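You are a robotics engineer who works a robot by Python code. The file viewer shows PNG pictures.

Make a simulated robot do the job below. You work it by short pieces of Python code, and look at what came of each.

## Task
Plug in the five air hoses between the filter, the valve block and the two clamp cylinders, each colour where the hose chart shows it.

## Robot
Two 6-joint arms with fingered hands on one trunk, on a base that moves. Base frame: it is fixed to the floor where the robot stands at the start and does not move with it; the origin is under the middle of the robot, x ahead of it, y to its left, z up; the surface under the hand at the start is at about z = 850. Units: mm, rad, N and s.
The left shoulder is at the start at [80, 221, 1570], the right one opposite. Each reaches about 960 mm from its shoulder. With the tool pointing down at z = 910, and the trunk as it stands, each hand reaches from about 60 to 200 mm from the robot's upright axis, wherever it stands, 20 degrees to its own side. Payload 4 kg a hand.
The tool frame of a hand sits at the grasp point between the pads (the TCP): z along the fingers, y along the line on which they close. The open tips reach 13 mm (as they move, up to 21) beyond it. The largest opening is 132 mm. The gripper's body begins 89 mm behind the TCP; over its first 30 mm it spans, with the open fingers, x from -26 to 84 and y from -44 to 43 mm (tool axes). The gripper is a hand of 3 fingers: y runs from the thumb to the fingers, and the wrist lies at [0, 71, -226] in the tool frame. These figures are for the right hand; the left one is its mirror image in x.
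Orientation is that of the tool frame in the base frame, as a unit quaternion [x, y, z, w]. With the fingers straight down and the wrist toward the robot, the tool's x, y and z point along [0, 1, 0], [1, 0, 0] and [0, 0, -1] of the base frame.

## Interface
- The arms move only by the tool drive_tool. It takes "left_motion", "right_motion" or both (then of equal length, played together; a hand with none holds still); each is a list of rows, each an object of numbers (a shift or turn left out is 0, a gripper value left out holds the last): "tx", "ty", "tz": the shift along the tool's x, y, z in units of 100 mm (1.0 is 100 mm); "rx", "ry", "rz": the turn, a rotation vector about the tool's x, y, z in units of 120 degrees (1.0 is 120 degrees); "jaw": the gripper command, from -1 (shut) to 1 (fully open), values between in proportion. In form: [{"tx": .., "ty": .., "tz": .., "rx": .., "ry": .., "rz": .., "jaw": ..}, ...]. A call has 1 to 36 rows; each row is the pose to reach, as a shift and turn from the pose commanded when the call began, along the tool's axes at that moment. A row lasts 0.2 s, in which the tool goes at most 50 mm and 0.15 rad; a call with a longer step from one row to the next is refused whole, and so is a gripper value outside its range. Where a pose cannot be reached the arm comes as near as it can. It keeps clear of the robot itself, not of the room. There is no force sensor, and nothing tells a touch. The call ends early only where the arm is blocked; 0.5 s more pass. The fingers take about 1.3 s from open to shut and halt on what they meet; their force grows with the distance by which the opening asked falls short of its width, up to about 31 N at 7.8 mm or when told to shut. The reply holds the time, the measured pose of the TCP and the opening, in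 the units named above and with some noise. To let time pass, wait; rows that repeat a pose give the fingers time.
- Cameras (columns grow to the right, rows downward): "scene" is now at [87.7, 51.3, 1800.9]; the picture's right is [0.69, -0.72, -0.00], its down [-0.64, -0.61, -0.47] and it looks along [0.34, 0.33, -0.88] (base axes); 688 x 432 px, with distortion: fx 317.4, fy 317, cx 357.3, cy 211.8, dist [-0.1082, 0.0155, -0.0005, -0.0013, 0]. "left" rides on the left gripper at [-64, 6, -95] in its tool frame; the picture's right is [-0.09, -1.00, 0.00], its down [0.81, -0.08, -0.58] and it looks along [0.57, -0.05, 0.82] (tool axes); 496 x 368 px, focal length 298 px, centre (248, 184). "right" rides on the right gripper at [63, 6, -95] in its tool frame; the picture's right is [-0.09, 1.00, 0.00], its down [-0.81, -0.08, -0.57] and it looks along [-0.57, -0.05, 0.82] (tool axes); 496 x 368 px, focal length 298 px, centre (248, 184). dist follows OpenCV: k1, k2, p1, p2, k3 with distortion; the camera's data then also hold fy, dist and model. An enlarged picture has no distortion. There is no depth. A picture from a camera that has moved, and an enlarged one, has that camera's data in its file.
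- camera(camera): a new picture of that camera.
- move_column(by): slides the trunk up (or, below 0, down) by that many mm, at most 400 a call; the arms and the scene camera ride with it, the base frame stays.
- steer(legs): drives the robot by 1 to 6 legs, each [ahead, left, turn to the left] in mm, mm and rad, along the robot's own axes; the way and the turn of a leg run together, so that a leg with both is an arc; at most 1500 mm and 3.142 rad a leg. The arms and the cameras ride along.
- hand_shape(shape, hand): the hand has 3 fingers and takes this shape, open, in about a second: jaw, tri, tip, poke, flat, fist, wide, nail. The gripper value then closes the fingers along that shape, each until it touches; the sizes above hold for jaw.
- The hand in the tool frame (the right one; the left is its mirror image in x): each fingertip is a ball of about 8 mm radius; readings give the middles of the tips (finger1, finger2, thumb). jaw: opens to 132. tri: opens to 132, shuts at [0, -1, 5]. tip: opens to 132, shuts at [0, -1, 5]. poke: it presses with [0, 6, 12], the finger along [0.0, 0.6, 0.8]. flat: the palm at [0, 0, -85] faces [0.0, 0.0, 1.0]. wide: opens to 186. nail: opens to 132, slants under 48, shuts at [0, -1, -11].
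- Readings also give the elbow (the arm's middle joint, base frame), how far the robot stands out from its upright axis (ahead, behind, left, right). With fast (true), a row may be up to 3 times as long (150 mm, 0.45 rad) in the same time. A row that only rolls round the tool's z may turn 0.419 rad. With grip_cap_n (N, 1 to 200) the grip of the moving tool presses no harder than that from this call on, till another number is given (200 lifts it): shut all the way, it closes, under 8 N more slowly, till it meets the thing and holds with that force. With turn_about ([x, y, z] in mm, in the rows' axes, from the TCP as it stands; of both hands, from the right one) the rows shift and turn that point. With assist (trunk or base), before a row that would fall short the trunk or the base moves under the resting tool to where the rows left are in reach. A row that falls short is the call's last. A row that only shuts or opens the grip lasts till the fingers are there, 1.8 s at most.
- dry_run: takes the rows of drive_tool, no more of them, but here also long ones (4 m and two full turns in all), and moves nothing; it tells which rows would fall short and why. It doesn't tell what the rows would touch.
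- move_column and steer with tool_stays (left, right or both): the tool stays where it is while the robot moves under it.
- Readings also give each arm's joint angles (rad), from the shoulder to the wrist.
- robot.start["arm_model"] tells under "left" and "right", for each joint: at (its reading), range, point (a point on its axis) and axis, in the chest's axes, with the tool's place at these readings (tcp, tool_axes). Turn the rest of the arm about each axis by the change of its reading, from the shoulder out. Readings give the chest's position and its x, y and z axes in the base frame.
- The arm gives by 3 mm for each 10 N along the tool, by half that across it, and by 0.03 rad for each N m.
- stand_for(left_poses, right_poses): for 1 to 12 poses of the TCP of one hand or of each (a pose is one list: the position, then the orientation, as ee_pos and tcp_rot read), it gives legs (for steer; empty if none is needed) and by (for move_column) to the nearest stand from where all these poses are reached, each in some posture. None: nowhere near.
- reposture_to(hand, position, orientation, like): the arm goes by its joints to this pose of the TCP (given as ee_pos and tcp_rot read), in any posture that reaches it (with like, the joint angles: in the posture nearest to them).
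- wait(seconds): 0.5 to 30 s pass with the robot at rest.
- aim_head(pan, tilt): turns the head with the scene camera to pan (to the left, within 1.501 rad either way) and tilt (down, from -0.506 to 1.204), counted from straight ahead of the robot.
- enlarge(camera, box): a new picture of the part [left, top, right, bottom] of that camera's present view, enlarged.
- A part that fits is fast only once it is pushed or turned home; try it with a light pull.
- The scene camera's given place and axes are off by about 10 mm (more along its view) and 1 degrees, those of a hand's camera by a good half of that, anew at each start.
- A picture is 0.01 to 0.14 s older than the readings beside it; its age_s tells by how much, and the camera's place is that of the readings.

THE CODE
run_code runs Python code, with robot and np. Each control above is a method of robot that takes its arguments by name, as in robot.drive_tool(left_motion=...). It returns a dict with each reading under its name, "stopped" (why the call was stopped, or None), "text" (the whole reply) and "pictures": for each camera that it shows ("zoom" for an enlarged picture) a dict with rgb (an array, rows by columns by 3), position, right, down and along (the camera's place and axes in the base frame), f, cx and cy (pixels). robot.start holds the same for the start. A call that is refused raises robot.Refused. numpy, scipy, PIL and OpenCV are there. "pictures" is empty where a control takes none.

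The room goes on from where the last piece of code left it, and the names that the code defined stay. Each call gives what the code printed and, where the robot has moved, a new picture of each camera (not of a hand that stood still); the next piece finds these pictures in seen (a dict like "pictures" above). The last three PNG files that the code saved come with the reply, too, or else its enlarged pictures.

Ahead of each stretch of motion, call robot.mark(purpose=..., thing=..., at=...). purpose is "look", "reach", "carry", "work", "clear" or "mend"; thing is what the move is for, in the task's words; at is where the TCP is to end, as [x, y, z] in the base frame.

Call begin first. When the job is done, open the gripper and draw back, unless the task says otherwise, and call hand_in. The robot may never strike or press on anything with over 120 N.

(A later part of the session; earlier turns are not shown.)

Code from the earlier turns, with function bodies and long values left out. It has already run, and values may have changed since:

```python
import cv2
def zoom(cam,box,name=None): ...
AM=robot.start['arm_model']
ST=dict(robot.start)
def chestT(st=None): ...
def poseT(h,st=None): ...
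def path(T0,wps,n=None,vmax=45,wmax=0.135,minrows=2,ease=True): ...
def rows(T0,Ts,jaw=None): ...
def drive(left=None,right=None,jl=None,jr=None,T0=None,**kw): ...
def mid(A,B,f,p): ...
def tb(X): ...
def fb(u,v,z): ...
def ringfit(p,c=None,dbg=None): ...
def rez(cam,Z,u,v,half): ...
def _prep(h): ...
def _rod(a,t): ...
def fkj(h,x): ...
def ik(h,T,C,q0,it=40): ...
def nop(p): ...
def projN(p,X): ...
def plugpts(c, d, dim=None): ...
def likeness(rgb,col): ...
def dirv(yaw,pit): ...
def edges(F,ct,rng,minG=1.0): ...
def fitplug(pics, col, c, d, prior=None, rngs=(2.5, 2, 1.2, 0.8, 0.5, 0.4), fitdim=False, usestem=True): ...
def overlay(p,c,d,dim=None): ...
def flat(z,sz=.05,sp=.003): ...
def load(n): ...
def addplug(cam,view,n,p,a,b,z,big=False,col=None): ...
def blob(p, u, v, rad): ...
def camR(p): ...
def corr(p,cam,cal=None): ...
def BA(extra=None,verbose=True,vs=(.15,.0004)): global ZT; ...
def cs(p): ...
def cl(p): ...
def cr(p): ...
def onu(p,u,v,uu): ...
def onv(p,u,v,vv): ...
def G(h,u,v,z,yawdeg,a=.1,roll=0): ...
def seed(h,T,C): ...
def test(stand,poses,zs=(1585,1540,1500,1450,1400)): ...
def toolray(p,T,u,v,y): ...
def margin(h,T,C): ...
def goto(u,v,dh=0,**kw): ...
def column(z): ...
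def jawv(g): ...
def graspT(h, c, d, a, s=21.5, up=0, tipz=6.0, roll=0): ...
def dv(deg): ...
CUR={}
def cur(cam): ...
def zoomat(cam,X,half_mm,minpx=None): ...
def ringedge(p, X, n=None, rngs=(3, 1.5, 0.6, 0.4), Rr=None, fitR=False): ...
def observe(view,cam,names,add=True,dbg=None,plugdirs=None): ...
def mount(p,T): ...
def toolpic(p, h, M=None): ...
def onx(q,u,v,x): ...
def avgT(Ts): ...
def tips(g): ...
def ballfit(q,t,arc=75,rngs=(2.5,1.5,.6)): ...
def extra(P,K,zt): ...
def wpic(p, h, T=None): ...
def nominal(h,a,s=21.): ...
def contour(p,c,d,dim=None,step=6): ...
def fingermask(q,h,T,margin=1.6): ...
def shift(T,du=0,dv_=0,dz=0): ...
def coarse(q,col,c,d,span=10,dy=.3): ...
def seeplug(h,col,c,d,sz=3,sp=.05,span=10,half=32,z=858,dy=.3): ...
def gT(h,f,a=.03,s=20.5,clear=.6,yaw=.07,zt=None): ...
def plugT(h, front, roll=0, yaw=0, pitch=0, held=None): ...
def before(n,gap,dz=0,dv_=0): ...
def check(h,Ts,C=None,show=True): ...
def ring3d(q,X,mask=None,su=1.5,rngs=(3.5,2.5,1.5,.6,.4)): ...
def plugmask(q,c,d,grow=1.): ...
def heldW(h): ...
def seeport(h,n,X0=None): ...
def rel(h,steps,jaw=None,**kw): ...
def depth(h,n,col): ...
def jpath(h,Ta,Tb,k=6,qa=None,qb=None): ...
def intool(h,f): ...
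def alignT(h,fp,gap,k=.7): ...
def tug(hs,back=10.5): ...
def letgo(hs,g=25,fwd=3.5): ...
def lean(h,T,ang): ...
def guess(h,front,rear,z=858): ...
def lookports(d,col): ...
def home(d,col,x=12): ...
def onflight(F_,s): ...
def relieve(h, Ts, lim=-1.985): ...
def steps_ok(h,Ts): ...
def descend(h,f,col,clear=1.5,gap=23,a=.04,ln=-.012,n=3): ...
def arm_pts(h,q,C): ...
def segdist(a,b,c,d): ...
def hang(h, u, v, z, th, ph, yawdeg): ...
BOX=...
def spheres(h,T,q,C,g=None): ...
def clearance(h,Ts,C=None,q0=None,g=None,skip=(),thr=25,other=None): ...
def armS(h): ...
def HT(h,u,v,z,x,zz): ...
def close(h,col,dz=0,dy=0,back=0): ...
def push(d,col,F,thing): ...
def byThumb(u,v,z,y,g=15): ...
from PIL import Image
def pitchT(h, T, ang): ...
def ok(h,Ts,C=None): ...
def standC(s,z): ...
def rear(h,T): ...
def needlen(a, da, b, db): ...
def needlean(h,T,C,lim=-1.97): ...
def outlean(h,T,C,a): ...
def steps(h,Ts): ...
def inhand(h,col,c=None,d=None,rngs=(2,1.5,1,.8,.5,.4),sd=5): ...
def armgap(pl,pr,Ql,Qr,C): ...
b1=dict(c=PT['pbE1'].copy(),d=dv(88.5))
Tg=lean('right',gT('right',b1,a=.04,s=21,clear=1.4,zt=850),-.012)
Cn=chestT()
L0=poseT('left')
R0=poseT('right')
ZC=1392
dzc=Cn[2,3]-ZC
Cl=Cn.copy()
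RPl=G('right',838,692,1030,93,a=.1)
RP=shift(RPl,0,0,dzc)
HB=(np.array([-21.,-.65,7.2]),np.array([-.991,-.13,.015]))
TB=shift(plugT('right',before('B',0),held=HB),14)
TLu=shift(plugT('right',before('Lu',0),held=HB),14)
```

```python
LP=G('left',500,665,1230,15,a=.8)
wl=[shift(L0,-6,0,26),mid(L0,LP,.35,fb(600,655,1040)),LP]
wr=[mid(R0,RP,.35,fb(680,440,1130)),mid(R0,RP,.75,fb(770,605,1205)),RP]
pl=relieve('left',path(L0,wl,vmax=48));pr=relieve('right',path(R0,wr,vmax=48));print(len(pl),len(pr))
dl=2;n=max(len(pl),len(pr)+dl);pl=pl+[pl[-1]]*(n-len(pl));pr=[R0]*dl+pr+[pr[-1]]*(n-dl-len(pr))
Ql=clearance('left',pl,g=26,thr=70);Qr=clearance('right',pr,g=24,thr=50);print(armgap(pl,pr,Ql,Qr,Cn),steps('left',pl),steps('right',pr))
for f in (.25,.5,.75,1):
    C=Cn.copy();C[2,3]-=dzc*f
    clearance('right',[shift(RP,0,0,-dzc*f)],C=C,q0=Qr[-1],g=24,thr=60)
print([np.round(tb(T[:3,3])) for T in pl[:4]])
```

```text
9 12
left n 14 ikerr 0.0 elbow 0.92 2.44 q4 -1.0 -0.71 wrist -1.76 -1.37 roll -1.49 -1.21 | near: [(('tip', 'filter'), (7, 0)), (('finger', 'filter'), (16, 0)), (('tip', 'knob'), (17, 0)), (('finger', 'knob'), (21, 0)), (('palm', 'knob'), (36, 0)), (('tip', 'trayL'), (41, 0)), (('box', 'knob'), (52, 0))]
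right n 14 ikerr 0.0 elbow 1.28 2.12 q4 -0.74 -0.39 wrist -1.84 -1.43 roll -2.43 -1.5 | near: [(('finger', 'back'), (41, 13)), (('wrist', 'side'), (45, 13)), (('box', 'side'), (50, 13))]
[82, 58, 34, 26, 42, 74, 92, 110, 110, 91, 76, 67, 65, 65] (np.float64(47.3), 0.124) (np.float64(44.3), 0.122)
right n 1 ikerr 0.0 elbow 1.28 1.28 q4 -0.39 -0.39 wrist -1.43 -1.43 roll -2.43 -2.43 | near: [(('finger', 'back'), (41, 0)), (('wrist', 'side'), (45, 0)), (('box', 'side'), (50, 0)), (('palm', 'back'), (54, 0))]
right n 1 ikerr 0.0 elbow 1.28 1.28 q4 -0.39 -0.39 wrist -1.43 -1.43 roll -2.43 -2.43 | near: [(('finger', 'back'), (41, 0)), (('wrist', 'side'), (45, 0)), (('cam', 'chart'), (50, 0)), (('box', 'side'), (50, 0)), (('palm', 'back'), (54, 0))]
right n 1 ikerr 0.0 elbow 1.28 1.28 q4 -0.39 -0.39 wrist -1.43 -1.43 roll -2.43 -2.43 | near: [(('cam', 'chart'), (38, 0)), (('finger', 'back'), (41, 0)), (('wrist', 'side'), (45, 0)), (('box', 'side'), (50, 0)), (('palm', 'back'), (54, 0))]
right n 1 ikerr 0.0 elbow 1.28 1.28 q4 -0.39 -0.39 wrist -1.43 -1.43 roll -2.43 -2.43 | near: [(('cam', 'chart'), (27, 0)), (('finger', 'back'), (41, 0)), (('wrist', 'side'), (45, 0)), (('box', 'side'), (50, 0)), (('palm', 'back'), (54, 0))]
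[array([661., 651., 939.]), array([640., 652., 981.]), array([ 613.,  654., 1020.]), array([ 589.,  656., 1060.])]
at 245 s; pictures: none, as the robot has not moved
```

```python
pl=pl+[pl[-1]];pr=[R0]+pr
assert ok('left',pl) and ok('right',pr)
robot.mark(purpose='reach',thing='blue hose',at=Tg[:3,3].tolist())
r=drive(pl,pr,jawv(26),jawv(23))
print(tb(poseT('right')[:3,3]))
```

```text
t 249.1 stopped None
  left [176.5, 812.5, 1228.4] gap 25.4 q [-0.805, -0.237, 0.0, 2.445, -1.014, -1.765, -1.19]
  right [469.9, 978.7, 1223.4] gap 22.9 q [-0.262, 0.719, 0.0, 1.318, -0.389, -1.44, -2.433]
  err left [-0.76 -0.4  -1.6 ] [-0.005, 0.002, 0.003]
  err right [-3.34  0.36  0.1 ] [-0.0, -0.001, -0.005]
[ 835.11  693.72 1223.4 ]
at 249 s; pictures: scene, right, left
```

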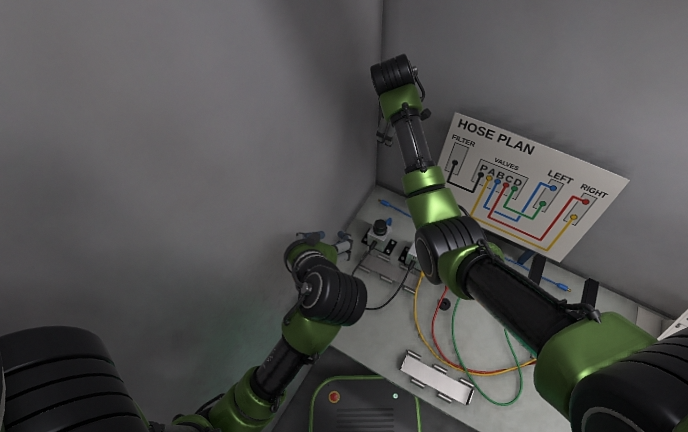

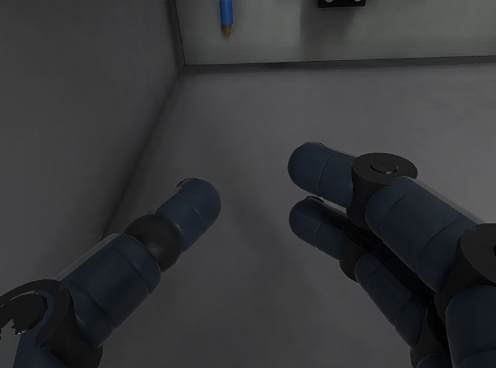

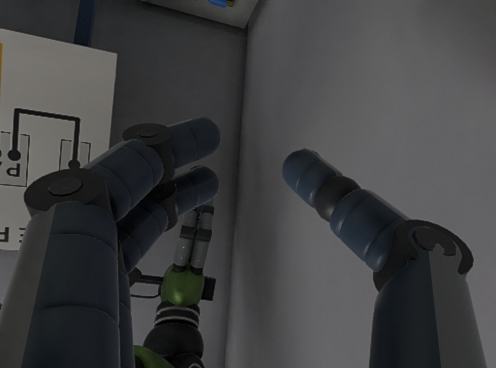

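```python
p=cur('left');q=wpic(p,'left');im=cv2.resize(p['rgb'],None,fx=2,fy=2,interpolation=cv2.INTER_CUBIC);im=(np.clip(im/160.,0,1)**.8*255).astype(np.uint8).copy()
def seg(im,q,a,b,col,s=2):
    X=np.linspace(fb(*a),fb(*b),20);uv=(projN(q,X)+.5)*s-.5;cv2.polylines(im,[np.round(uv).astype(np.int32)],False,col,1)
seg(im,q,(838,577,1003),(932,577,1308),(255,0,0));seg(im,q,(942,784,850),(942,784,1500),(0,255,0));seg(im,q,(838,577,1003),(838,400,1003),(255,0,0))
for n_,X,r_ in armS('right'):
    if n_ in('cam','wrist','box'):
        dep=(X-q['position'])@q['along'];uv=(projN(q,X)+.5)*2-.5;cv2.circle(im,tuple(int(x) for x in uv),int(2*r_*q['f']/dep),(255,255,0),1)
Image.fromarray(im).save('a.png')
```

```text
at 249 s; pictures: a.png
```

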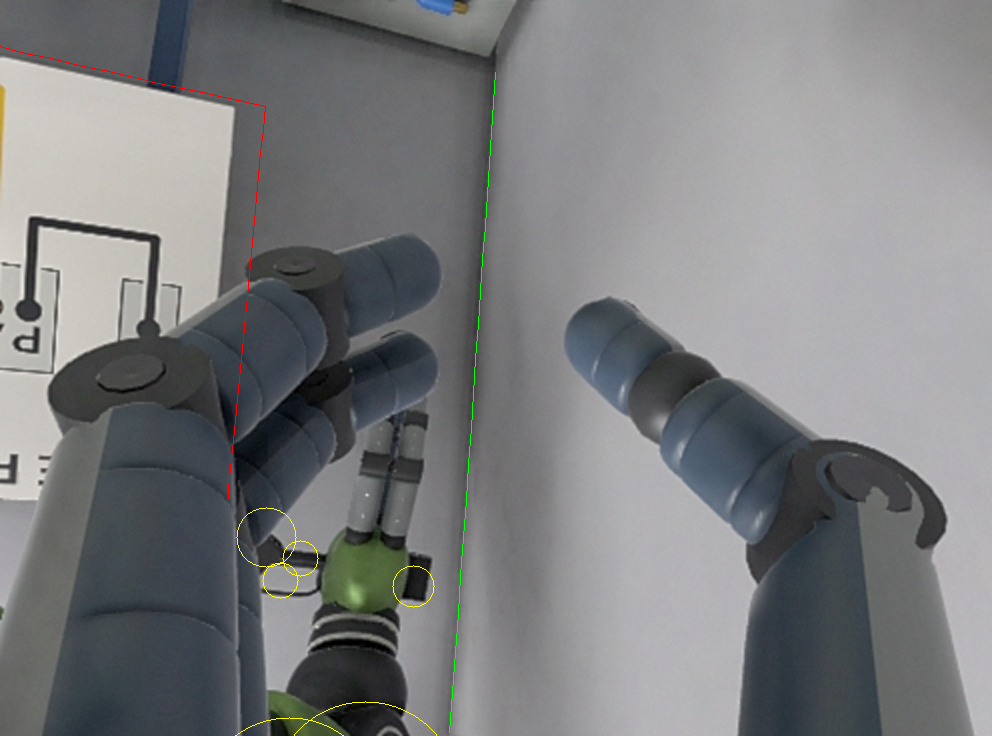

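```python
r=column(ZC)
print(tb(poseT('right')[:3,3]),tb(poseT('left')[:3,3]))
b1=seeplug('right','b',b1['c'],b1['d'],span=10,sz=.05,sp=.003);Image.fromarray(b1['im']).save('a.png')
Image.fromarray((np.clip(CUR['right']['rgb']/150.,0,1)**.8*255).astype(np.uint8)).resize((992,736),Image.LANCZOS).save('b.png')
```

```text
chest [-10.7, 422.2, 1394.5] None
[ 834.57  693.97 1030.1 ] [ 498.77  663.92 1034.  ]
right b at [865.51 715.23 857.97] yaw 89.4 pitch 0.0 inl 1.0
at 252 s; pictures: scene, right, left, a.png, b.png
```

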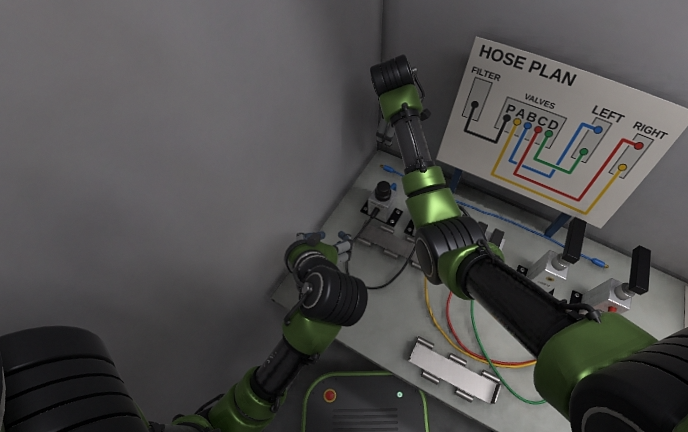

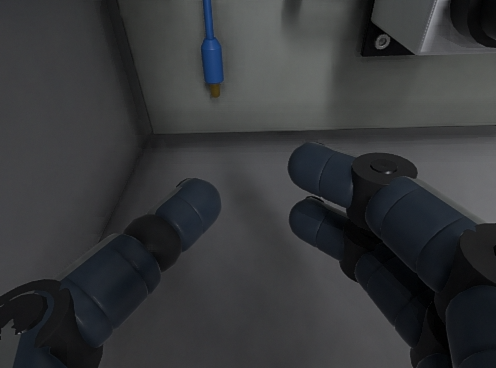

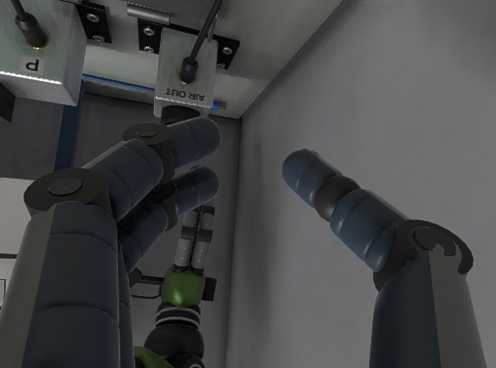

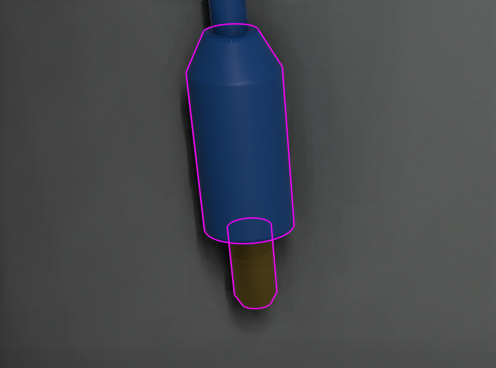

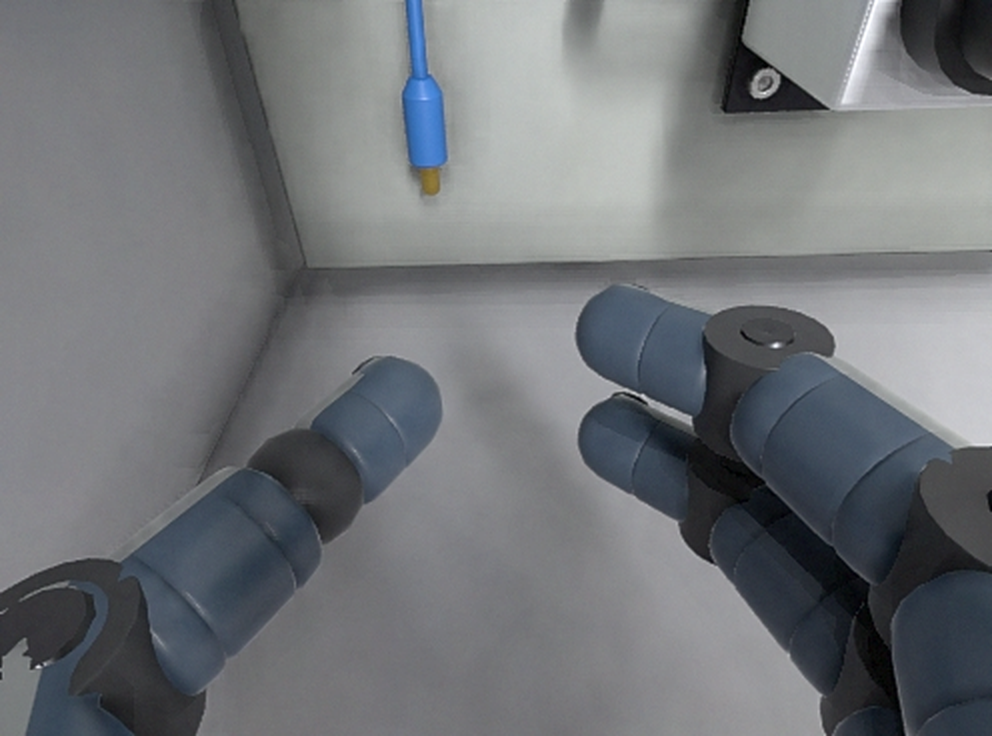

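```python
Tg=lean('right',gT('right',b1,a=.04,s=21,clear=1.4,zt=850),-.012)
pr=path(poseT('right'),[mid(poseT('right'),Tg,.7,Tg[:3,3]+fb(-2,0,70)),shift(Tg,0,0,20)]);Qr=clearance('right',pr,g=23,thr=45,other=[armS('left')]*len(pr))
cur('scene');z=zoom('scene',[355,150,440,203]);q=cs(z);im=(np.clip(z['rgb']/170.,0,1)**.8*255).astype(np.uint8);im=cv2.resize(im,None,fx=2,fy=2,interpolation=cv2.INTER_CUBIC)
lo,hi=BOX['filter']
for zz_ in (850,942):
    cc=[(lo[0],lo[1],zz_),(hi[0],lo[1],zz_),(hi[0],hi[1],zz_),(lo[0],hi[1],zz_)]
    for i in range(4): seg(im,q,cc[i],cc[(i+1)%4],(255,0,0))
Image.fromarray(im).save('a.png')
```

```text
right n 5 ikerr 0.0 elbow 0.76 1.21 q4 -0.5 -0.4 wrist -1.36 -1.01 roll -2.41 -2.25 | near: [(('finger', 'back'), (15, 4)), (('cam', 'chart'), (16, 1)), (('finger', 'filter'), (16, 3)), (('tip', 'table'), (21, 4)), (('palm', 'back'), (28, 4)), (('wrist', 'side'), (34, 4)), (('box', 'side'), (40, 4))]
at 252 s; pictures: a.png
```

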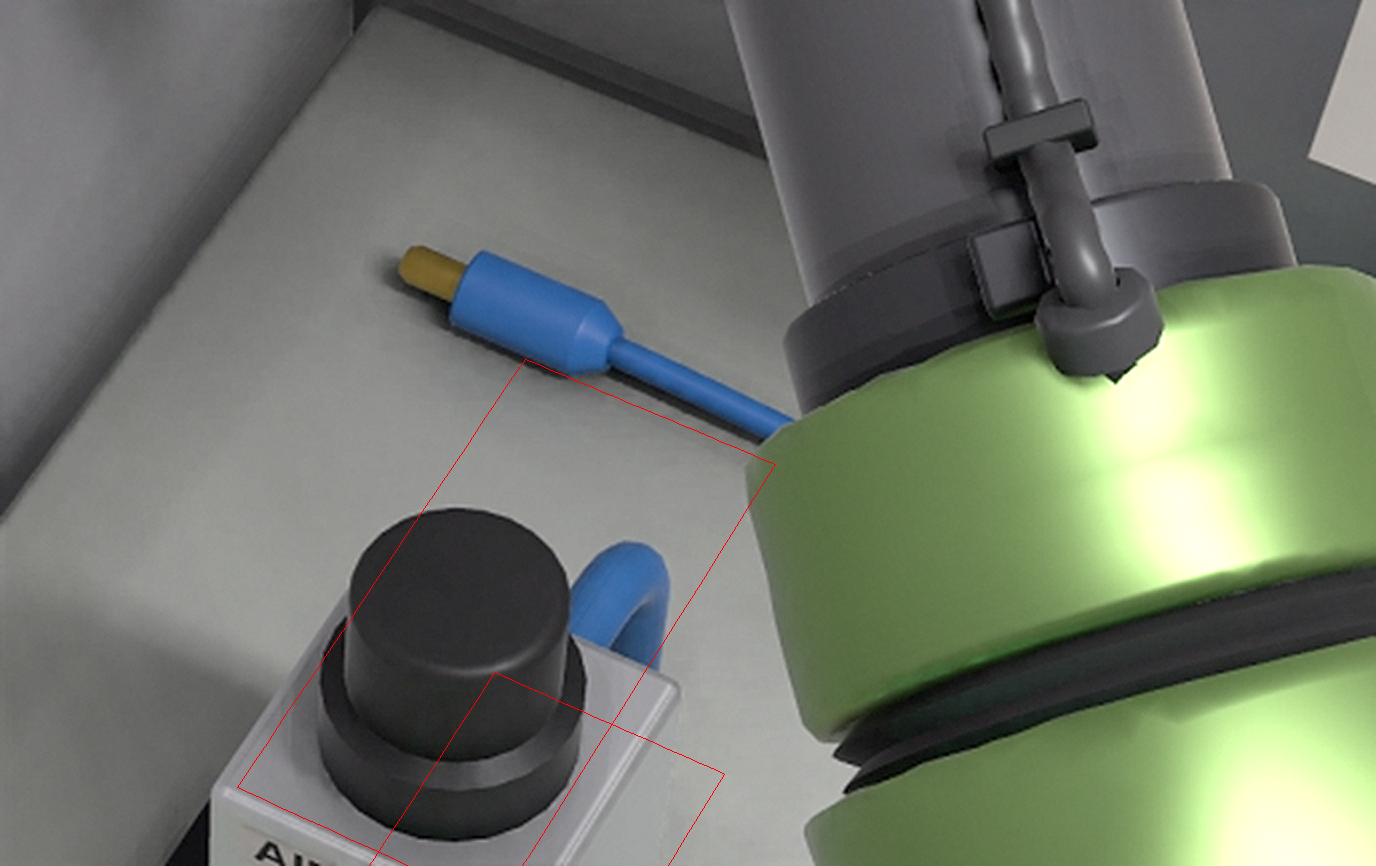

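```python
assert ok('right',pr)
r=drive(right=pr,jr=jawv(22))
b1=seeplug('right','b',b1['c'],b1['d'],span=5);intool('right',b1);Image.fromarray(b1['im']).save('a.png')
```

```text
t 253.7 stopped None
  left [176.8, 811.5, 1033.5] gap 25.4 q [-0.805, -0.239, 0.0, 2.44, -1.014, -1.759, -1.182]
  right [498.6, 991.3, 883.5] gap 22.9 q [-0.244, 0.754, 0.0, 0.819, -0.492, -1.031, -2.272]
  err right [ 1.11 -0.41 -1.38] [0.004, 0.0, -0.0]
right b at [865.85 716.77 858.9 ] yaw 89.2 pitch -0.2 inl 0.93
right front [-22.56  -0.42  25.53] yaw -0.073 axis [ 0.36 25.06] [ 1.24 24.53] [ 2.12 24.  ] tips over table: by plug 18.77 tip z 869.72
at 254 s; pictures: scene, right, a.png
```

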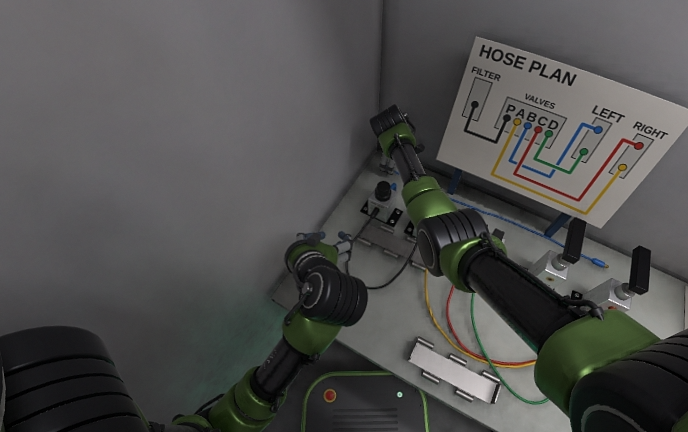

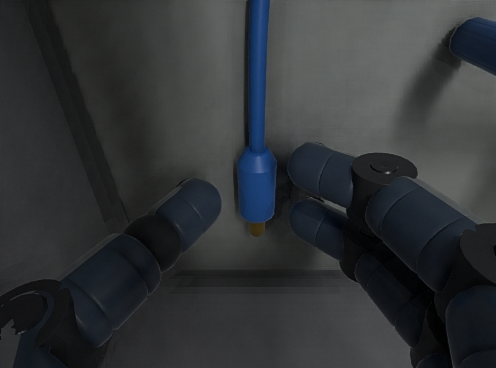

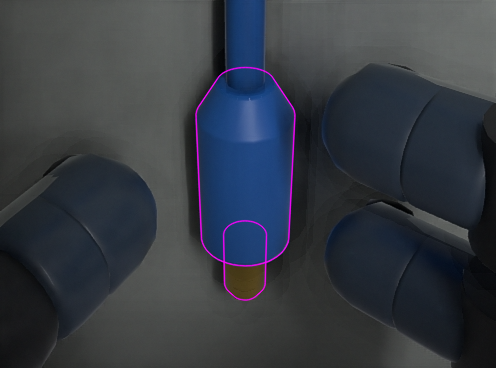

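```python
b1=descend('right',b1,'b',clear=1.2,gap=22)
```

```text
right n 3 maxerr 0.0 elbow 0.66 wrist -0.99 -0.95 roll -2.23 -2.2
t 254.8 stopped None
  left [176.6, 812.3, 1033.8] gap 25.4 q [-0.805, -0.239, 0.0, 2.44, -1.014, -1.759, -1.182]
  right [496.9, 994.0, 866.2] gap 22.9 q [-0.248, 0.785, 0.0, 0.71, -0.524, -0.972, -2.215]
  err right [-0.18  0.77  0.58] [0.002, 0.001, 0.002]
right b at [864.98 716.08 859.1 ] yaw 89.3 pitch -0.1 inl 0.93
right front [-19.45   0.09   7.86] yaw -0.066 axis [0.58 7.55] [1.37 7.05] [2.16 6.56] tips over table: by plug 1.31 tip z 852.47
at 255 s; pictures: scene, right, a.png
```

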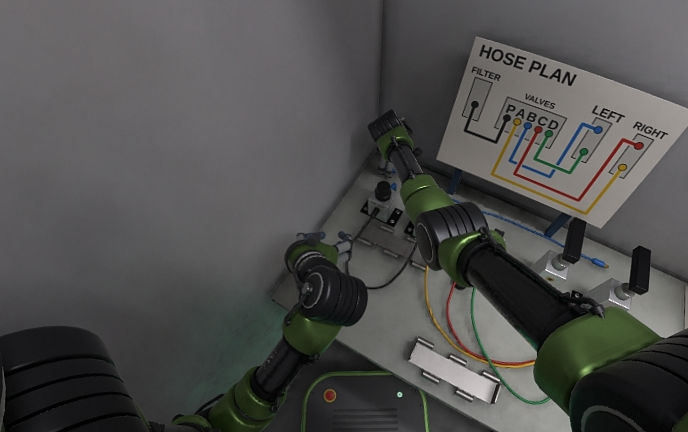

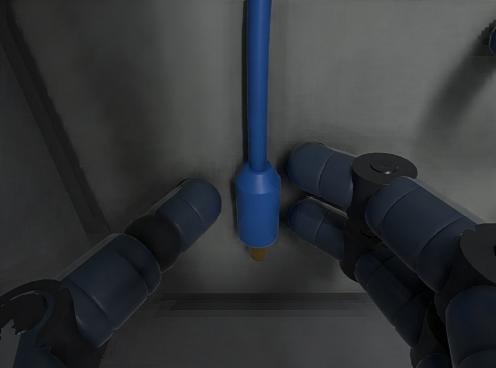

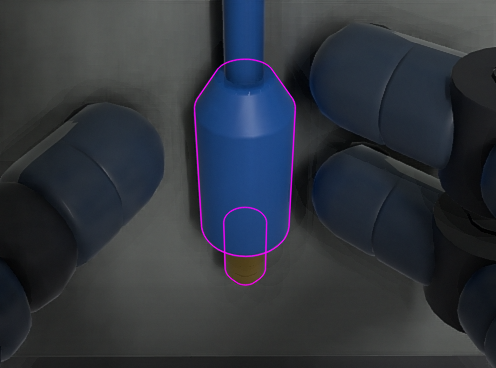

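```python
close('right','b',dz=-0.3,dy=.7,back=1.3)
```

```text
t 256.6 stopped None
  left [176.6, 812.3, 1033.8] gap 25.4 q [-0.805, -0.239, 0.0, 2.44, -1.012, -1.759, -1.182]
  right [496.0, 993.0, 865.7] gap 10.9 q [-0.248, 0.777, 0.0, 0.721, -0.522, -0.976, -2.218]
  err right [-0.89  0.48 -0.14] [0.0, 0.0, 0.0]
[[11.5, 12.1, 4.9], [-12.2, 13.5, 4.2], [0.3, -12.2, 2.0]]
right front [-21.16  -1.03   6.67] pitch a 0.035 yaw -0.121 axis at front finger/thumb/rear [0.09 6.35] [1.54 5.94] [3.   5.52] inl 0.83 46
at 257 s; pictures: scene, right, a.png
```

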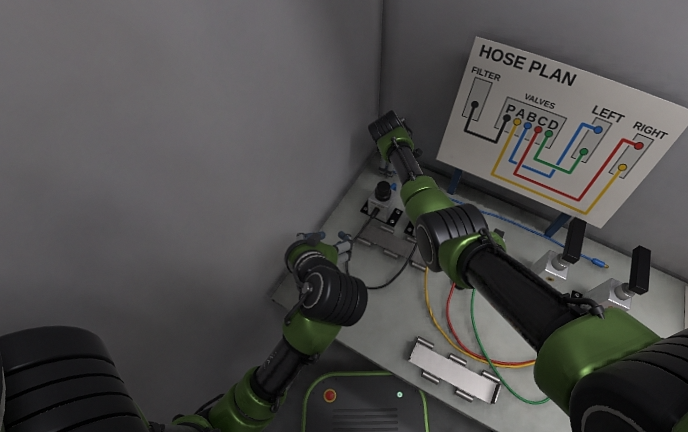

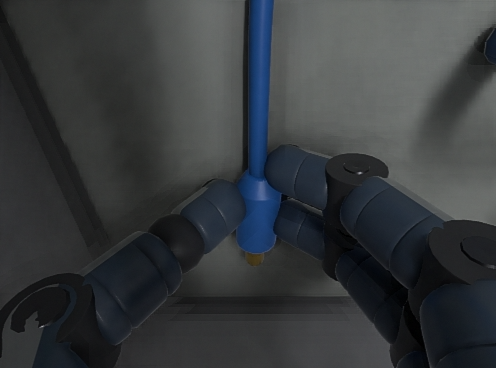

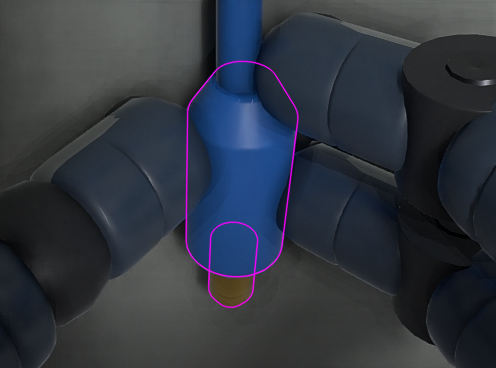

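```python
Cl=chestT();R0=poseT('right');R1=shift(R0,0,0,4);print(tb(R0[:3,3]))
wr=[hang('right',858,696,925,5,-2,93),hang('right',830,706,1040,20,-10,92),hang('right',803,718,1190,48,-26,90)]
pr=[R1]+path(R1,wr,vmax=40)
Qr=clearance('right',pr,g=10,thr=45,other=[armS('left')]*len(pr));print(steps('right',pr))
for T,q in zip(pr,Qr):print(np.round(tb(T[:3,3])),np.round(q,2))
Ch=Cl.copy();Ch[2,3]=1586;dz_=1586-Cl[2,3];A0=shift(pr[-1],0,0,dz_)
sh=tb((Ch@np.r_[AM['right']['point'][1],1])[:3]);print(sh)
def radT(az,r,z,th,daz=0):
    a=np.radians(az);return hang('right',sh[0]+r*np.cos(a),sh[1]+r*np.sin(a),z,th,0,az+daz)
W=[hang('right',810,718,1560,70,-40,90),radT(46,610,1740,85),radT(32,490,1790,85),radT(10,440,1790,85),radT(-15,435,1790,85),radT(-45,440,1760,85),radT(-68,430,1640,80)]
p2=path(A0,W,vmax=45);LS=spheres('left',shift(poseT('left'),0,0,dz_),np.array(ST['left_joint angles']),Ch)
Q2=clearance('right',p2,C=Ch,q0=Qr[-1],g=10,thr=80,other=[LS]*len(p2))
for T,q in zip(p2,Q2):print(np.round(tb(T[:3,3])),np.round(q,2))
```

```text
[864.8  695.84 865.7 ]
right n 12 ikerr 0.0 elbow 0.68 1.93 q4 -0.57 -0.41 wrist -1.26 -0.97 roll -2.3 -1.87 | near: [(('tip', 'table'), (6, 0)), (('cam', 'chart'), (13, 3)), (('finger', 'filter'), (17, 1)), (('finger', 'back'), (19, 0)), (('finger', 'table'), (25, 0)), (('palm', 'back'), (30, 0)), (('wrist', 'side'), (32, 0))]
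(np.float64(35.8), 0.121)
[865. 696. 870.] [-0.25  0.8   0.    0.68 -0.53 -0.97 -2.21]
[863. 696. 889.] [-0.25  0.76  0.    0.82 -0.5  -1.03 -2.25]
[858. 696. 925.] [-0.25  0.71  0.    1.   -0.46 -1.13 -2.3 ]
[851. 698. 960.] [-0.25  0.65  0.    1.2  -0.43 -1.18 -2.3 ]
[842. 701. 994.] [-0.26  0.61  0.    1.36 -0.42 -1.22 -2.29]
[ 832.  705. 1029.] [-0.27  0.57  0.    1.49 -0.41 -1.25 -2.26]
[ 825.  708. 1062.] [-0.28  0.54  0.    1.61 -0.42 -1.26 -2.21]
[ 819.  711. 1095.] [-0.29  0.52  0.    1.71 -0.44 -1.26 -2.13]
[ 813.  713. 1127.] [-0.3   0.5   0.    1.8  -0.47 -1.25 -2.05]
[ 808.  716. 1158.] [-0.32  0.48  0.    1.87 -0.52 -1.24 -1.97]
[ 804.  717. 1181.] [-0.34  0.47  0.    1.91 -0.56 -1.22 -1.9 ]
[ 803.  718. 1190.] [-0.34  0.47  0.    1.93 -0.57 -1.21 -1.87]
[ 343.72  234.96 1586.07]
right n 33 ikerr 54.9 elbow 1.95 2.57 q4 -1.14 -0.6 wrist -1.92 -1.23 roll -2.14 -1.58 | near: [(('elbow', 'other arm'), (24, 5)), (('tip', 'side'), (40, 3)), (('finger', 'side'), (43, 3)), (('upper', 'other arm'), (64, 5))]
[ 805.  718. 1406.] [-0.35  0.49  0.    1.95 -0.6  -1.23 -1.83]
[ 808.  718. 1449.] [-0.36  0.54  0.    1.98 -0.65 -1.25 -1.77]
[ 810.  718. 1493.] [-0.37  0.58  0.    2.   -0.7  -1.27 -1.69]
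[ 810.  718. 1537.] [-0.39  0.64  0.    2.   -0.77 -1.29 -1.62]
[ 809.  717. 1580.] [-0.41  0.71  0.    2.   -0.81 -1.33 -1.58]
[ 803.  713. 1623.] [-0.42  0.79  0.    2.01 -0.82 -1.4  -1.58]
[ 793.  705. 1665.] [-0.43  0.87  0.    2.03 -0.83 -1.47 -1.59]
[ 780.  693. 1706.] [-0.44  0.95  0.    2.05 -0.86 -1.54 -1.6 ]
[ 767.  673. 1741.] [-0.45  1.01  0.    2.08 -0.89 -1.61 -1.59]
[ 760.  635. 1762.] [-0.45  1.07  0.    2.13 -0.96 -1.67 -1.68]
[ 759.  593. 1776.] [-0.42  1.1   0.    2.19 -0.99 -1.73 -1.76]
[ 758.  551. 1785.] [-0.37  1.14  0.    2.25 -1.   -1.78 -1.84]
[ 759.  507. 1790.] [-0.31  1.17  0.    2.31 -1.01 -1.83 -1.91]
[ 761.  464. 1790.] [-0.25  1.18  0.    2.36 -1.05 -1.85 -1.98]
[ 766.  420. 1790.] [-0.18  1.2   0.    2.39 -1.08 -1.87 -2.02]
[ 772.  377. 1790.] [-0.1   1.21  0.    2.42 -1.1  -1.88 -2.06]
[ 776.  333. 1790.] [-0.01  1.22  0.    2.43 -1.11 -1.89 -2.08]
[ 777.  290. 1790.] [ 0.09  1.23  0.    2.45 -1.12 -1.9  -2.11]
[ 779.  246. 1790.] [ 0.19  1.23  0.    2.45 -1.12 -1.9  -2.11]
[ 780.  202. 1790.] [ 0.29  1.23  0.    2.45 -1.11 -1.9  -2.11]
[ 775.  159. 1790.] [ 0.39  1.23  0.    2.45 -1.11 -1.9  -2.1 ]
[ 761.  117. 1790.] [ 0.48  1.23  0.    2.45 -1.13 -1.9  -2.12]
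[ 742.   78. 1788.] [ 0.57  1.24  0.    2.47 -1.14 -1.91 -2.14]
[ 722.   39. 1784.] [ 0.68  1.23  0.    2.49 -1.13 -1.91 -2.14]
[ 702.    1. 1778.] [ 0.79  1.21  0.    2.5  -1.12 -1.92 -2.13]
[ 680.  -36. 1771.] [ 0.89  1.18  0.    2.51 -1.1  -1.91 -2.11]
[ 657.  -72. 1761.] [ 0.99  1.14  0.    2.51 -1.1  -1.89 -2.07]
[ 631. -104. 1746.] [ 1.08  1.09  0.    2.51 -1.1  -1.88 -2.05]
[ 601. -126. 1724.] [ 1.17  1.03  0.    2.55 -1.1  -1.88 -2.04]
[ 570. -142. 1698.] [ 1.24  0.96  0.    2.57 -1.1  -1.88 -2.02]
[ 538. -154. 1670.] [ 1.32  0.87  0.    2.57 -1.1  -1.87 -2.  ]
[ 514. -161. 1649.] [ 1.37  0.79  0.    2.57 -1.09 -1.86 -1.97]
[ 505. -164. 1640.] [ 1.39  0.76  0.    2.57 -1.09 -1.85 -1.96]
at 257 s; pictures: none, as the robot has not moved
```

```python
assert ok('right',pr)
robot.mark(purpose='carry',thing='blue hose',at=fb(803,718,1382).tolist())
r=drive(right=pr,jr=-1);print(ST['right_fingertips'])
im=inhand('right','b',sd=2);Image.fromarray(im).save('a.png')
```

```text
t 259.5 stopped None
  left [176.6, 812.3, 1033.7] gap 25.4 q [-0.803, -0.239, 0.0, 2.438, -1.012, -1.759, -1.183]
  right [433.6, 986.5, 1189.9] gap 10.8 q [-0.333, 0.463, 0.0, 1.951, -0.562, -1.218, -1.88]
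  err right [ 3.01 -0.88 -0.1 ] [-0.001, 0.0, 0.002]
[[11.5, 12.1, 4.9], [-12.2, 13.5, 4.2], [0.2, -11.3, 1.6]]
right front [-21.47  -1.12   7.02] pitch a 0.038 yaw -0.119 axis at front finger/thumb/rear [0.02 6.67] [1.45 6.22] [2.88 5.76] inl 0.88 42
at 260 s; pictures: scene, right, a.png
```

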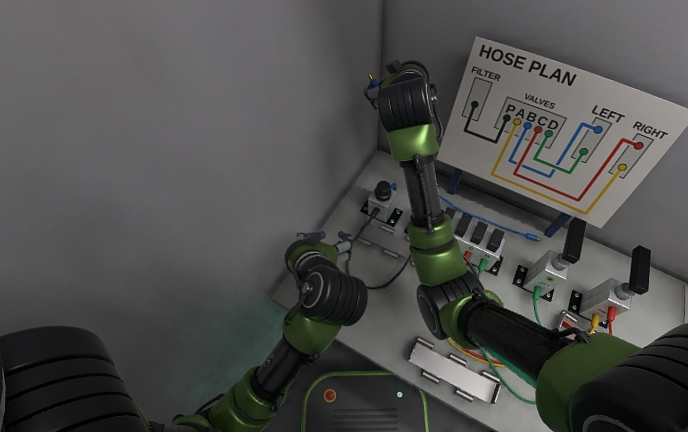

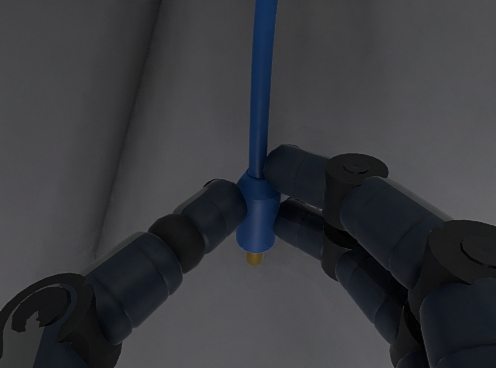

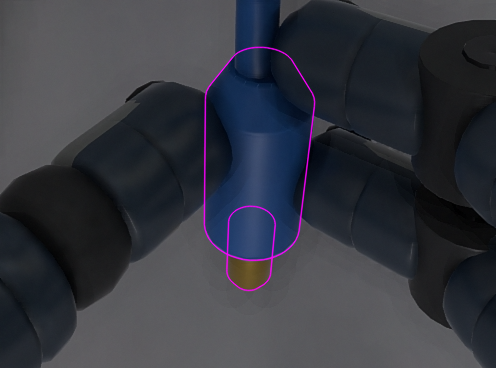

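```python
r=column(1586)
im=inhand('right','b',sd=2);print(tb(poseT('right')[:3,3]))
cur('scene');z=zoom('scene',[330,130,540,262]);Image.fromarray((np.clip(z['rgb']/190.,0,1)**.85*255).astype(np.uint8)).resize((1376,864),Image.LANCZOS).save('a.png')
```

```text
chest [-11.4, 423.8, 1580.0] None
right front [-21.4   -1.1    6.95] pitch a 0.037 yaw -0.12 axis at front finger/thumb/rear [0.04 6.6 ] [1.48 6.15] [2.93 5.71] inl 0.86 44
[ 805.31  717.73 1380.6 ]
at 263 s; pictures: scene, right, left, a.png
```

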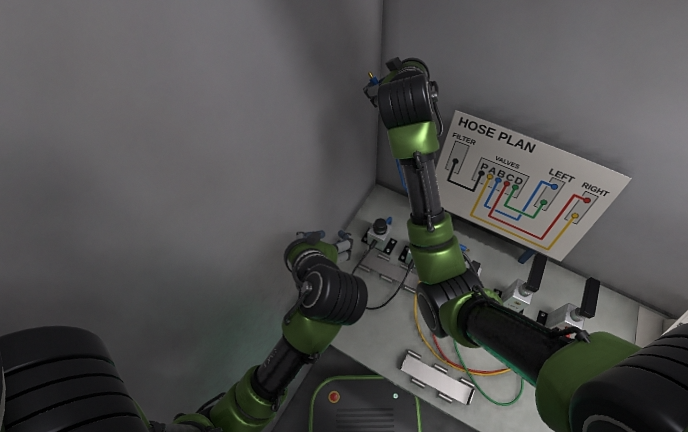

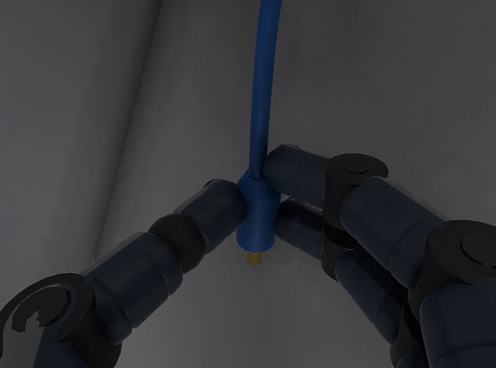

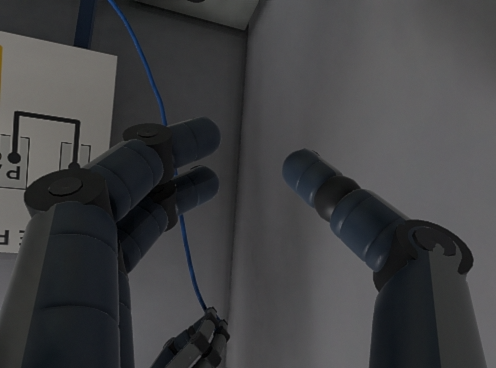

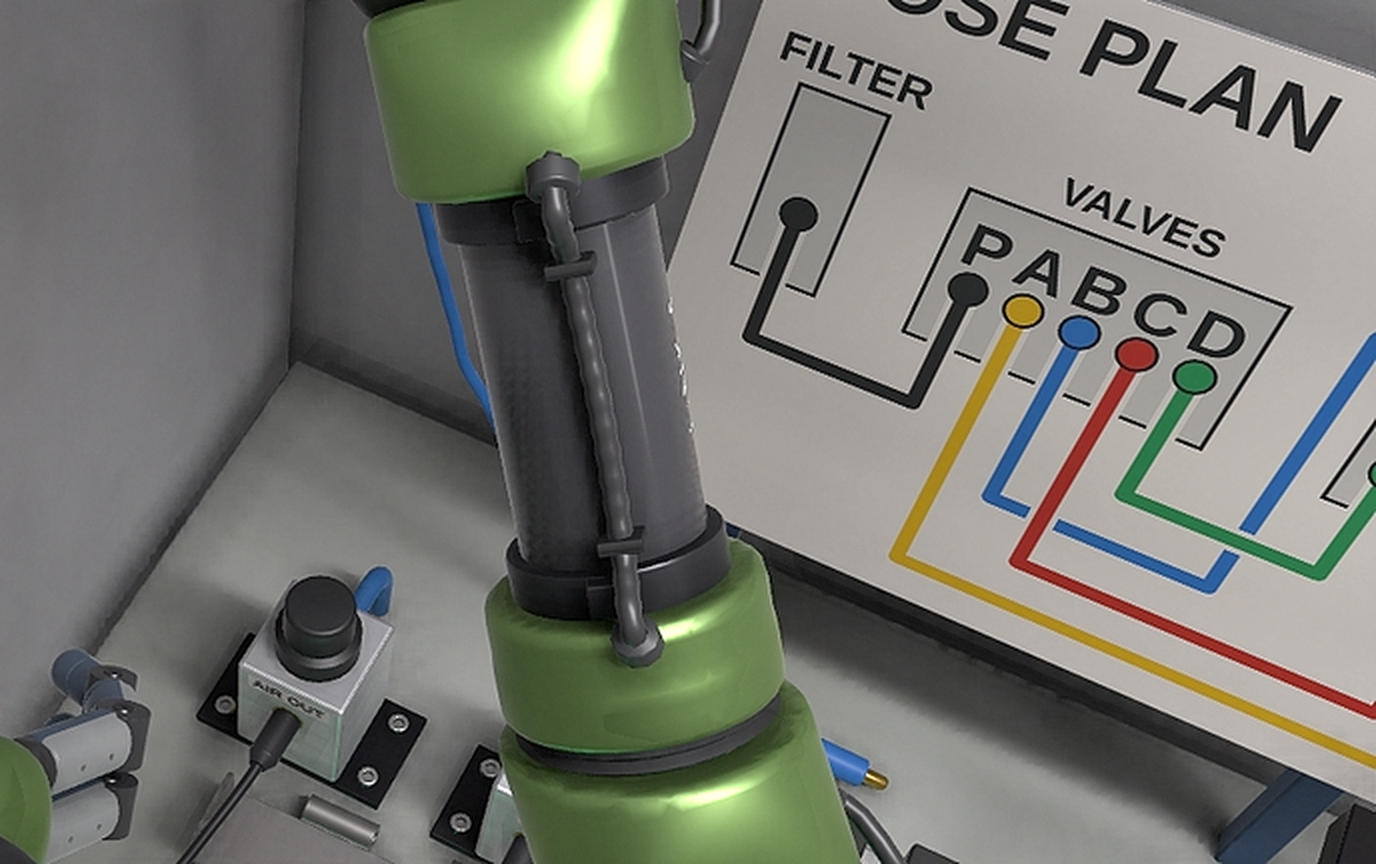

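```python
Ch=chestT();A0=poseT('right');sh=tb((Ch@np.r_[AM['right']['point'][1],1])[:3]);print(sh)
W=[hang('right',814,716,1540,66,-40,88),radT(45,655,1700,78),radT(39,565,1770,78),radT(25,485,1788,76),radT(0,450,1788,76),radT(-25,455,1778,74),radT(-50,475,1705,66),radT(-67,490,1590,55)]
p2=path(A0,W,n=36)
Q2=clearance('right',p2,g=10,thr=80,other=[armS('left')]*len(p2));print(steps('right',p2))
for T,q in zip(p2,Q2):print(np.round(tb(T[:3,3])),np.round(q,2))
def dry(h,Ts):
    r=robot.dry_run(**{h+'_motion':rows(poseT(h),Ts,None)});print(r['text'][:600])
dry('right',p2)
```

```text
[ 343.58  236.59 1580.07]
right n 36 ikerr 30.6 elbow 1.94 2.37 q4 -1.16 -0.6 wrist -2.01 -1.23 roll -2.21 -1.58 | near: [(('elbow', 'other arm'), (26, 5)), (('tip', 'side'), (40, 0)), (('finger', 'side'), (44, 4)), (('upper', 'other arm'), (62, 5))]
(np.float64(40.8), 0.108)
[ 807.  718. 1403.] [-0.34  0.5   0.    1.95 -0.6  -1.23 -1.85]
[ 810.  717. 1444.] [-0.36  0.54  0.    1.97 -0.67 -1.26 -1.78]
[ 813.  717. 1484.] [-0.38  0.59  0.    1.98 -0.74 -1.28 -1.71]
[ 814.  716. 1525.] [-0.4   0.64  0.    1.99 -0.83 -1.3  -1.64]
[ 814.  716. 1566.] [-0.41  0.72  0.    1.98 -0.85 -1.36 -1.61]
[ 813.  713. 1607.] [-0.41  0.81  0.    1.97 -0.85 -1.44 -1.61]
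[ 811.  709. 1647.] [-0.41  0.9   0.    1.96 -0.85 -1.51 -1.6 ]
[ 808.  703. 1688.] [-0.41  0.99  0.    1.94 -0.85 -1.59 -1.58]
[ 802.  685. 1723.] [-0.41  1.07  0.    1.94 -0.89 -1.65 -1.61]
[ 794.  652. 1746.] [-0.4   1.12  0.    1.99 -0.91 -1.72 -1.69]
[ 787.  616. 1763.] [-0.37  1.16  0.    2.06 -0.92 -1.78 -1.77]
[ 781.  577. 1773.] [-0.34  1.19  0.    2.12 -0.96 -1.83 -1.85]
[ 779.  537. 1780.] [-0.3   1.23  0.    2.16 -1.01 -1.88 -1.93]
[ 781.  496. 1785.] [-0.25  1.26  0.    2.2  -1.04 -1.92 -2.  ]
[ 783.  455. 1788.] [-0.19  1.28  0.    2.23 -1.07 -1.95 -2.06]
[ 784.  415. 1788.] [-0.12  1.29  0.    2.26 -1.1  -1.97 -2.11]
[ 788.  374. 1788.] [-0.05  1.3   0.    2.29 -1.13 -1.98 -2.14]
[ 792.  333. 1788.] [ 0.03  1.31  0.    2.3  -1.14 -1.98 -2.16]
[ 795.  293. 1788.] [ 0.12  1.31  0.    2.31 -1.15 -1.99 -2.18]
[ 795.  252. 1788.] [ 0.2   1.32  0.    2.32 -1.15 -1.99 -2.19]
[ 791.  211. 1788.] [ 0.29  1.33  0.    2.32 -1.16 -2.   -2.2 ]
[ 786.  171. 1787.] [ 0.38  1.33  0.    2.32 -1.16 -2.01 -2.21]
[ 781.  130. 1785.] [ 0.48  1.32  0.    2.32 -1.16 -2.01 -2.21]
[ 772.   90. 1782.] [ 0.57  1.32  0.    2.31 -1.15 -2.01 -2.2 ]
[ 759.   52. 1779.] [ 0.66  1.31  0.    2.31 -1.15 -2.01 -2.2 ]
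[ 742.   15. 1773.] [ 0.76  1.31  0.    2.31 -1.15 -2.01 -2.21]
[ 722.  -19. 1763.] [ 0.85  1.29  0.    2.31 -1.15 -2.01 -2.21]
[ 702.  -52. 1749.] [ 0.94  1.26  0.    2.32 -1.14 -2.01 -2.21]
[ 681.  -83. 1733.] [ 1.03  1.22  0.    2.33 -1.13 -2.01 -2.21]
[ 660. -113. 1715.] [ 1.11  1.18  0.    2.34 -1.13 -2.01 -2.19]
[ 638. -141. 1695.] [ 1.19  1.13  0.    2.33 -1.12 -2.01 -2.17]
[ 614. -164. 1672.] [ 1.27  1.09  0.    2.34 -1.11 -2.01 -2.16]
[ 588. -184. 1647.] [ 1.34  1.03  0.    2.34 -1.1  -2.01 -2.15]
[ 562. -200. 1620.] [ 1.41  0.97  0.    2.36 -1.09 -2.01 -2.14]
[ 543. -211. 1599.] [ 1.45  0.92  0.    2.36 -1.09 -2.01 -2.12]
[ 535. -214. 1590.] [ 1.47  0.9   0.    2.37 -1.08 -2.01 -2.11]
right hand would fall short: row 26, 27, 28, 29, 30, 31, 32, 33, 34, 35, 36 (row 26: joint 5 at its end (1 is at the shoulder); short by 23.0 mm and 0.035 rad; no clear posture reaches the last pose from here; it does with the base 71.0 mm ahead and 71.0 to the left; it does with the tool turned by [-0.105, 0.105, -0.209] rad about the base axes; with assist the robot looks for a place from which the rows are in reach)
right fingertips at the last pose, as now bent (base frame): [[581.0, 37.0, 1575.0], [592.0, 28.0, 1595.0], [569.0, 17.0, 1587.0]]
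at 263 s; pictures: scene
```

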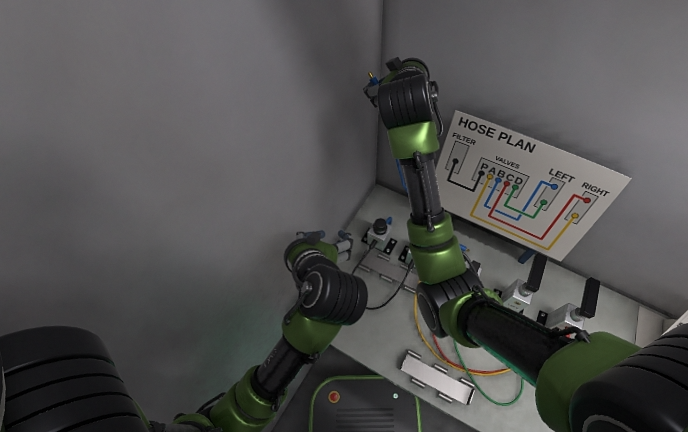

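```python
W=[hang('right',814,716,1540,66,-40,88),radT(45,655,1700,78),radT(39,565,1768,81),radT(25,488,1785,82),radT(0,452,1785,82),radT(-25,460,1775,81),radT(-50,480,1705,75),radT(-68,500,1590,66)]
p2=path(A0,W,n=36)
Q2=clearance('right',p2,g=10,thr=80,other=[armS('left')]*len(p2));print(steps('right',p2))
for T,q in list(zip(p2,Q2))[18::2]+[(p2[-1],Q2[-1])]:print(np.round(tb(T[:3,3])),np.round(q,2))
dry('right',p2)
# the way on to B
TBa=plugT('right',before('B',11,1))
W3=[radT(-66,470,1480,58,12),hang('right',600,-70,1360,48,0,-20),hang('right',648,90,1225,36,0,5),hang('right',640,260,1100,24,0,12),hang('right',620,390,1000,10,0,6),TBa]
p3=path(p2[-1],W3,vmax=45)
Q3=clearance('right',p3,q0=Q2[-1],g=10,thr=60,other=[armS('left')]*len(p3))
for T,q in zip(p3,Q3):print(np.round(tb(T[:3,3])),np.round(q,2))
```

```text
right n 36 ikerr 0.0 elbow 1.94 2.44 q4 -1.11 -0.6 wrist -1.96 -1.23 roll -2.11 -1.58 | near: [(('elbow', 'other arm'), (26, 5)), (('tip', 'side'), (40, 0)), (('finger', 'side'), (44, 4)), (('upper', 'other arm'), (62, 5))]
(np.float64(41.1), 0.108)
[ 797.  286. 1785.] [ 0.13  1.24  0.    2.38 -1.1  -1.92 -2.09]
[ 793.  204. 1785.] [ 0.3   1.25  0.    2.39 -1.11 -1.93 -2.11]
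[ 783.  122. 1781.] [ 0.49  1.24  0.    2.38 -1.1  -1.93 -2.1 ]
[ 761.   43. 1775.] [ 0.68  1.22  0.    2.38 -1.09 -1.92 -2.08]
[ 723.  -27. 1758.] [ 0.86  1.19  0.    2.39 -1.08 -1.95 -2.09]
[ 681.  -92. 1729.] [ 1.04  1.12  0.    2.41 -1.06 -1.96 -2.06]
[ 636. -150. 1692.] [ 1.2   1.02  0.    2.41 -1.05 -1.95 -2.02]
[ 586. -194. 1645.] [ 1.35  0.91  0.    2.42 -1.02 -1.95 -1.97]
[ 539. -223. 1598.] [ 1.47  0.79  0.    2.44 -1.   -1.93 -1.92]
[ 531. -227. 1590.] [ 1.48  0.77  0.    2.44 -1.   -1.93 -1.91]
every row is in reach
right fingertips at the last pose, as now bent (base frame): [[585.0, 22.0, 1575.0], [593.0, 16.0, 1597.0], [571.0, 4.0, 1587.0]]
right n 25 ikerr 76.4 elbow 1.44 2.57 q4 -0.93 -0.19 wrist -1.98 -1.4 roll -2.04 -0.98 | near: [(('tip', 'trayL'), (18, 24)), (('tip', 'valves'), (27, 24)), (('finger', 'valves'), (28, 24)), (('finger', 'trayL'), (30, 24)), (('box', 'solenoids'), (32, 24)), (('palm', 'solenoids'), (36, 24)), (('finger', 'solenoids'), (38, 24))]
[ 530. -222. 1567.] [ 1.51  0.71  0.    2.48 -0.93 -1.93 -1.91]
[ 530. -211. 1525.] [ 1.54  0.59  0.    2.54 -0.8  -1.93 -1.9 ]
[ 534. -195. 1485.] [ 1.57  0.48  0.    2.57 -0.68 -1.92 -1.9 ]
[ 543. -177. 1454.] [ 1.59  0.38  0.    2.57 -0.54 -1.89 -1.91]
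[ 556. -153. 1429.] [ 1.59  0.29  0.    2.57 -0.43 -1.85 -1.93]
[ 571. -126. 1406.] [ 1.57  0.2   0.    2.57 -0.34 -1.82 -1.96]
[ 587.  -96. 1383.] [ 1.54  0.12  0.    2.57 -0.26 -1.78 -1.98]
[ 601.  -67. 1357.] [ 1.5   0.03  0.    2.57 -0.19 -1.72 -2.02]
[ 614.  -36. 1330.] [ 1.42 -0.07  0.    2.57 -0.2  -1.65 -2.04]
[ 624.   -5. 1303.] [ 1.33 -0.17  0.    2.57 -0.22 -1.58 -2.04]
[ 633.   28. 1276.] [ 1.23 -0.25  0.    2.57 -0.24 -1.51 -2.04]
[ 641.   61. 1249.] [ 1.12 -0.32  0.    2.57 -0.27 -1.45 -2.02]
[ 649.   94. 1222.] [ 1.   -0.37  0.    2.57 -0.32 -1.41 -1.99]
[ 652.  127. 1196.] [ 0.82 -0.42  0.    2.57 -0.45 -1.4  -1.87]
[ 651.  162. 1170.] [ 0.64 -0.46  0.    2.55 -0.56 -1.43 -1.74]
[ 648.  197. 1145.] [ 0.46 -0.47  0.    2.49 -0.66 -1.48 -1.61]
[ 643.  232. 1121.] [ 0.29 -0.47  0.    2.43 -0.72 -1.55 -1.49]
[ 639.  267. 1095.] [ 0.14 -0.44  0.    2.35 -0.76 -1.64 -1.39]
[ 632.  302. 1072.] [-0.01 -0.38  0.    2.25 -0.78 -1.78 -1.29]
[ 623.  338. 1049.] [-0.13 -0.31  0.    2.15 -0.78 -1.89 -1.19]
[ 617.  371. 1023.] [-0.21 -0.23  0.    2.02 -0.74 -1.97 -1.11]
[623. 397. 989.] [-0.23 -0.14  0.    1.85 -0.69 -1.98 -1.05]
[632. 414. 950.] [-0.23 -0.06  0.    1.66 -0.64 -1.93 -1.02]
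[637. 425. 920.] [-0.22 -0.    0.    1.51 -0.61 -1.88 -0.99]
[640. 428. 908.] [-0.22  0.02  0.    1.44 -0.59 -1.85 -0.98]
at 263 s; pictures: scene
```

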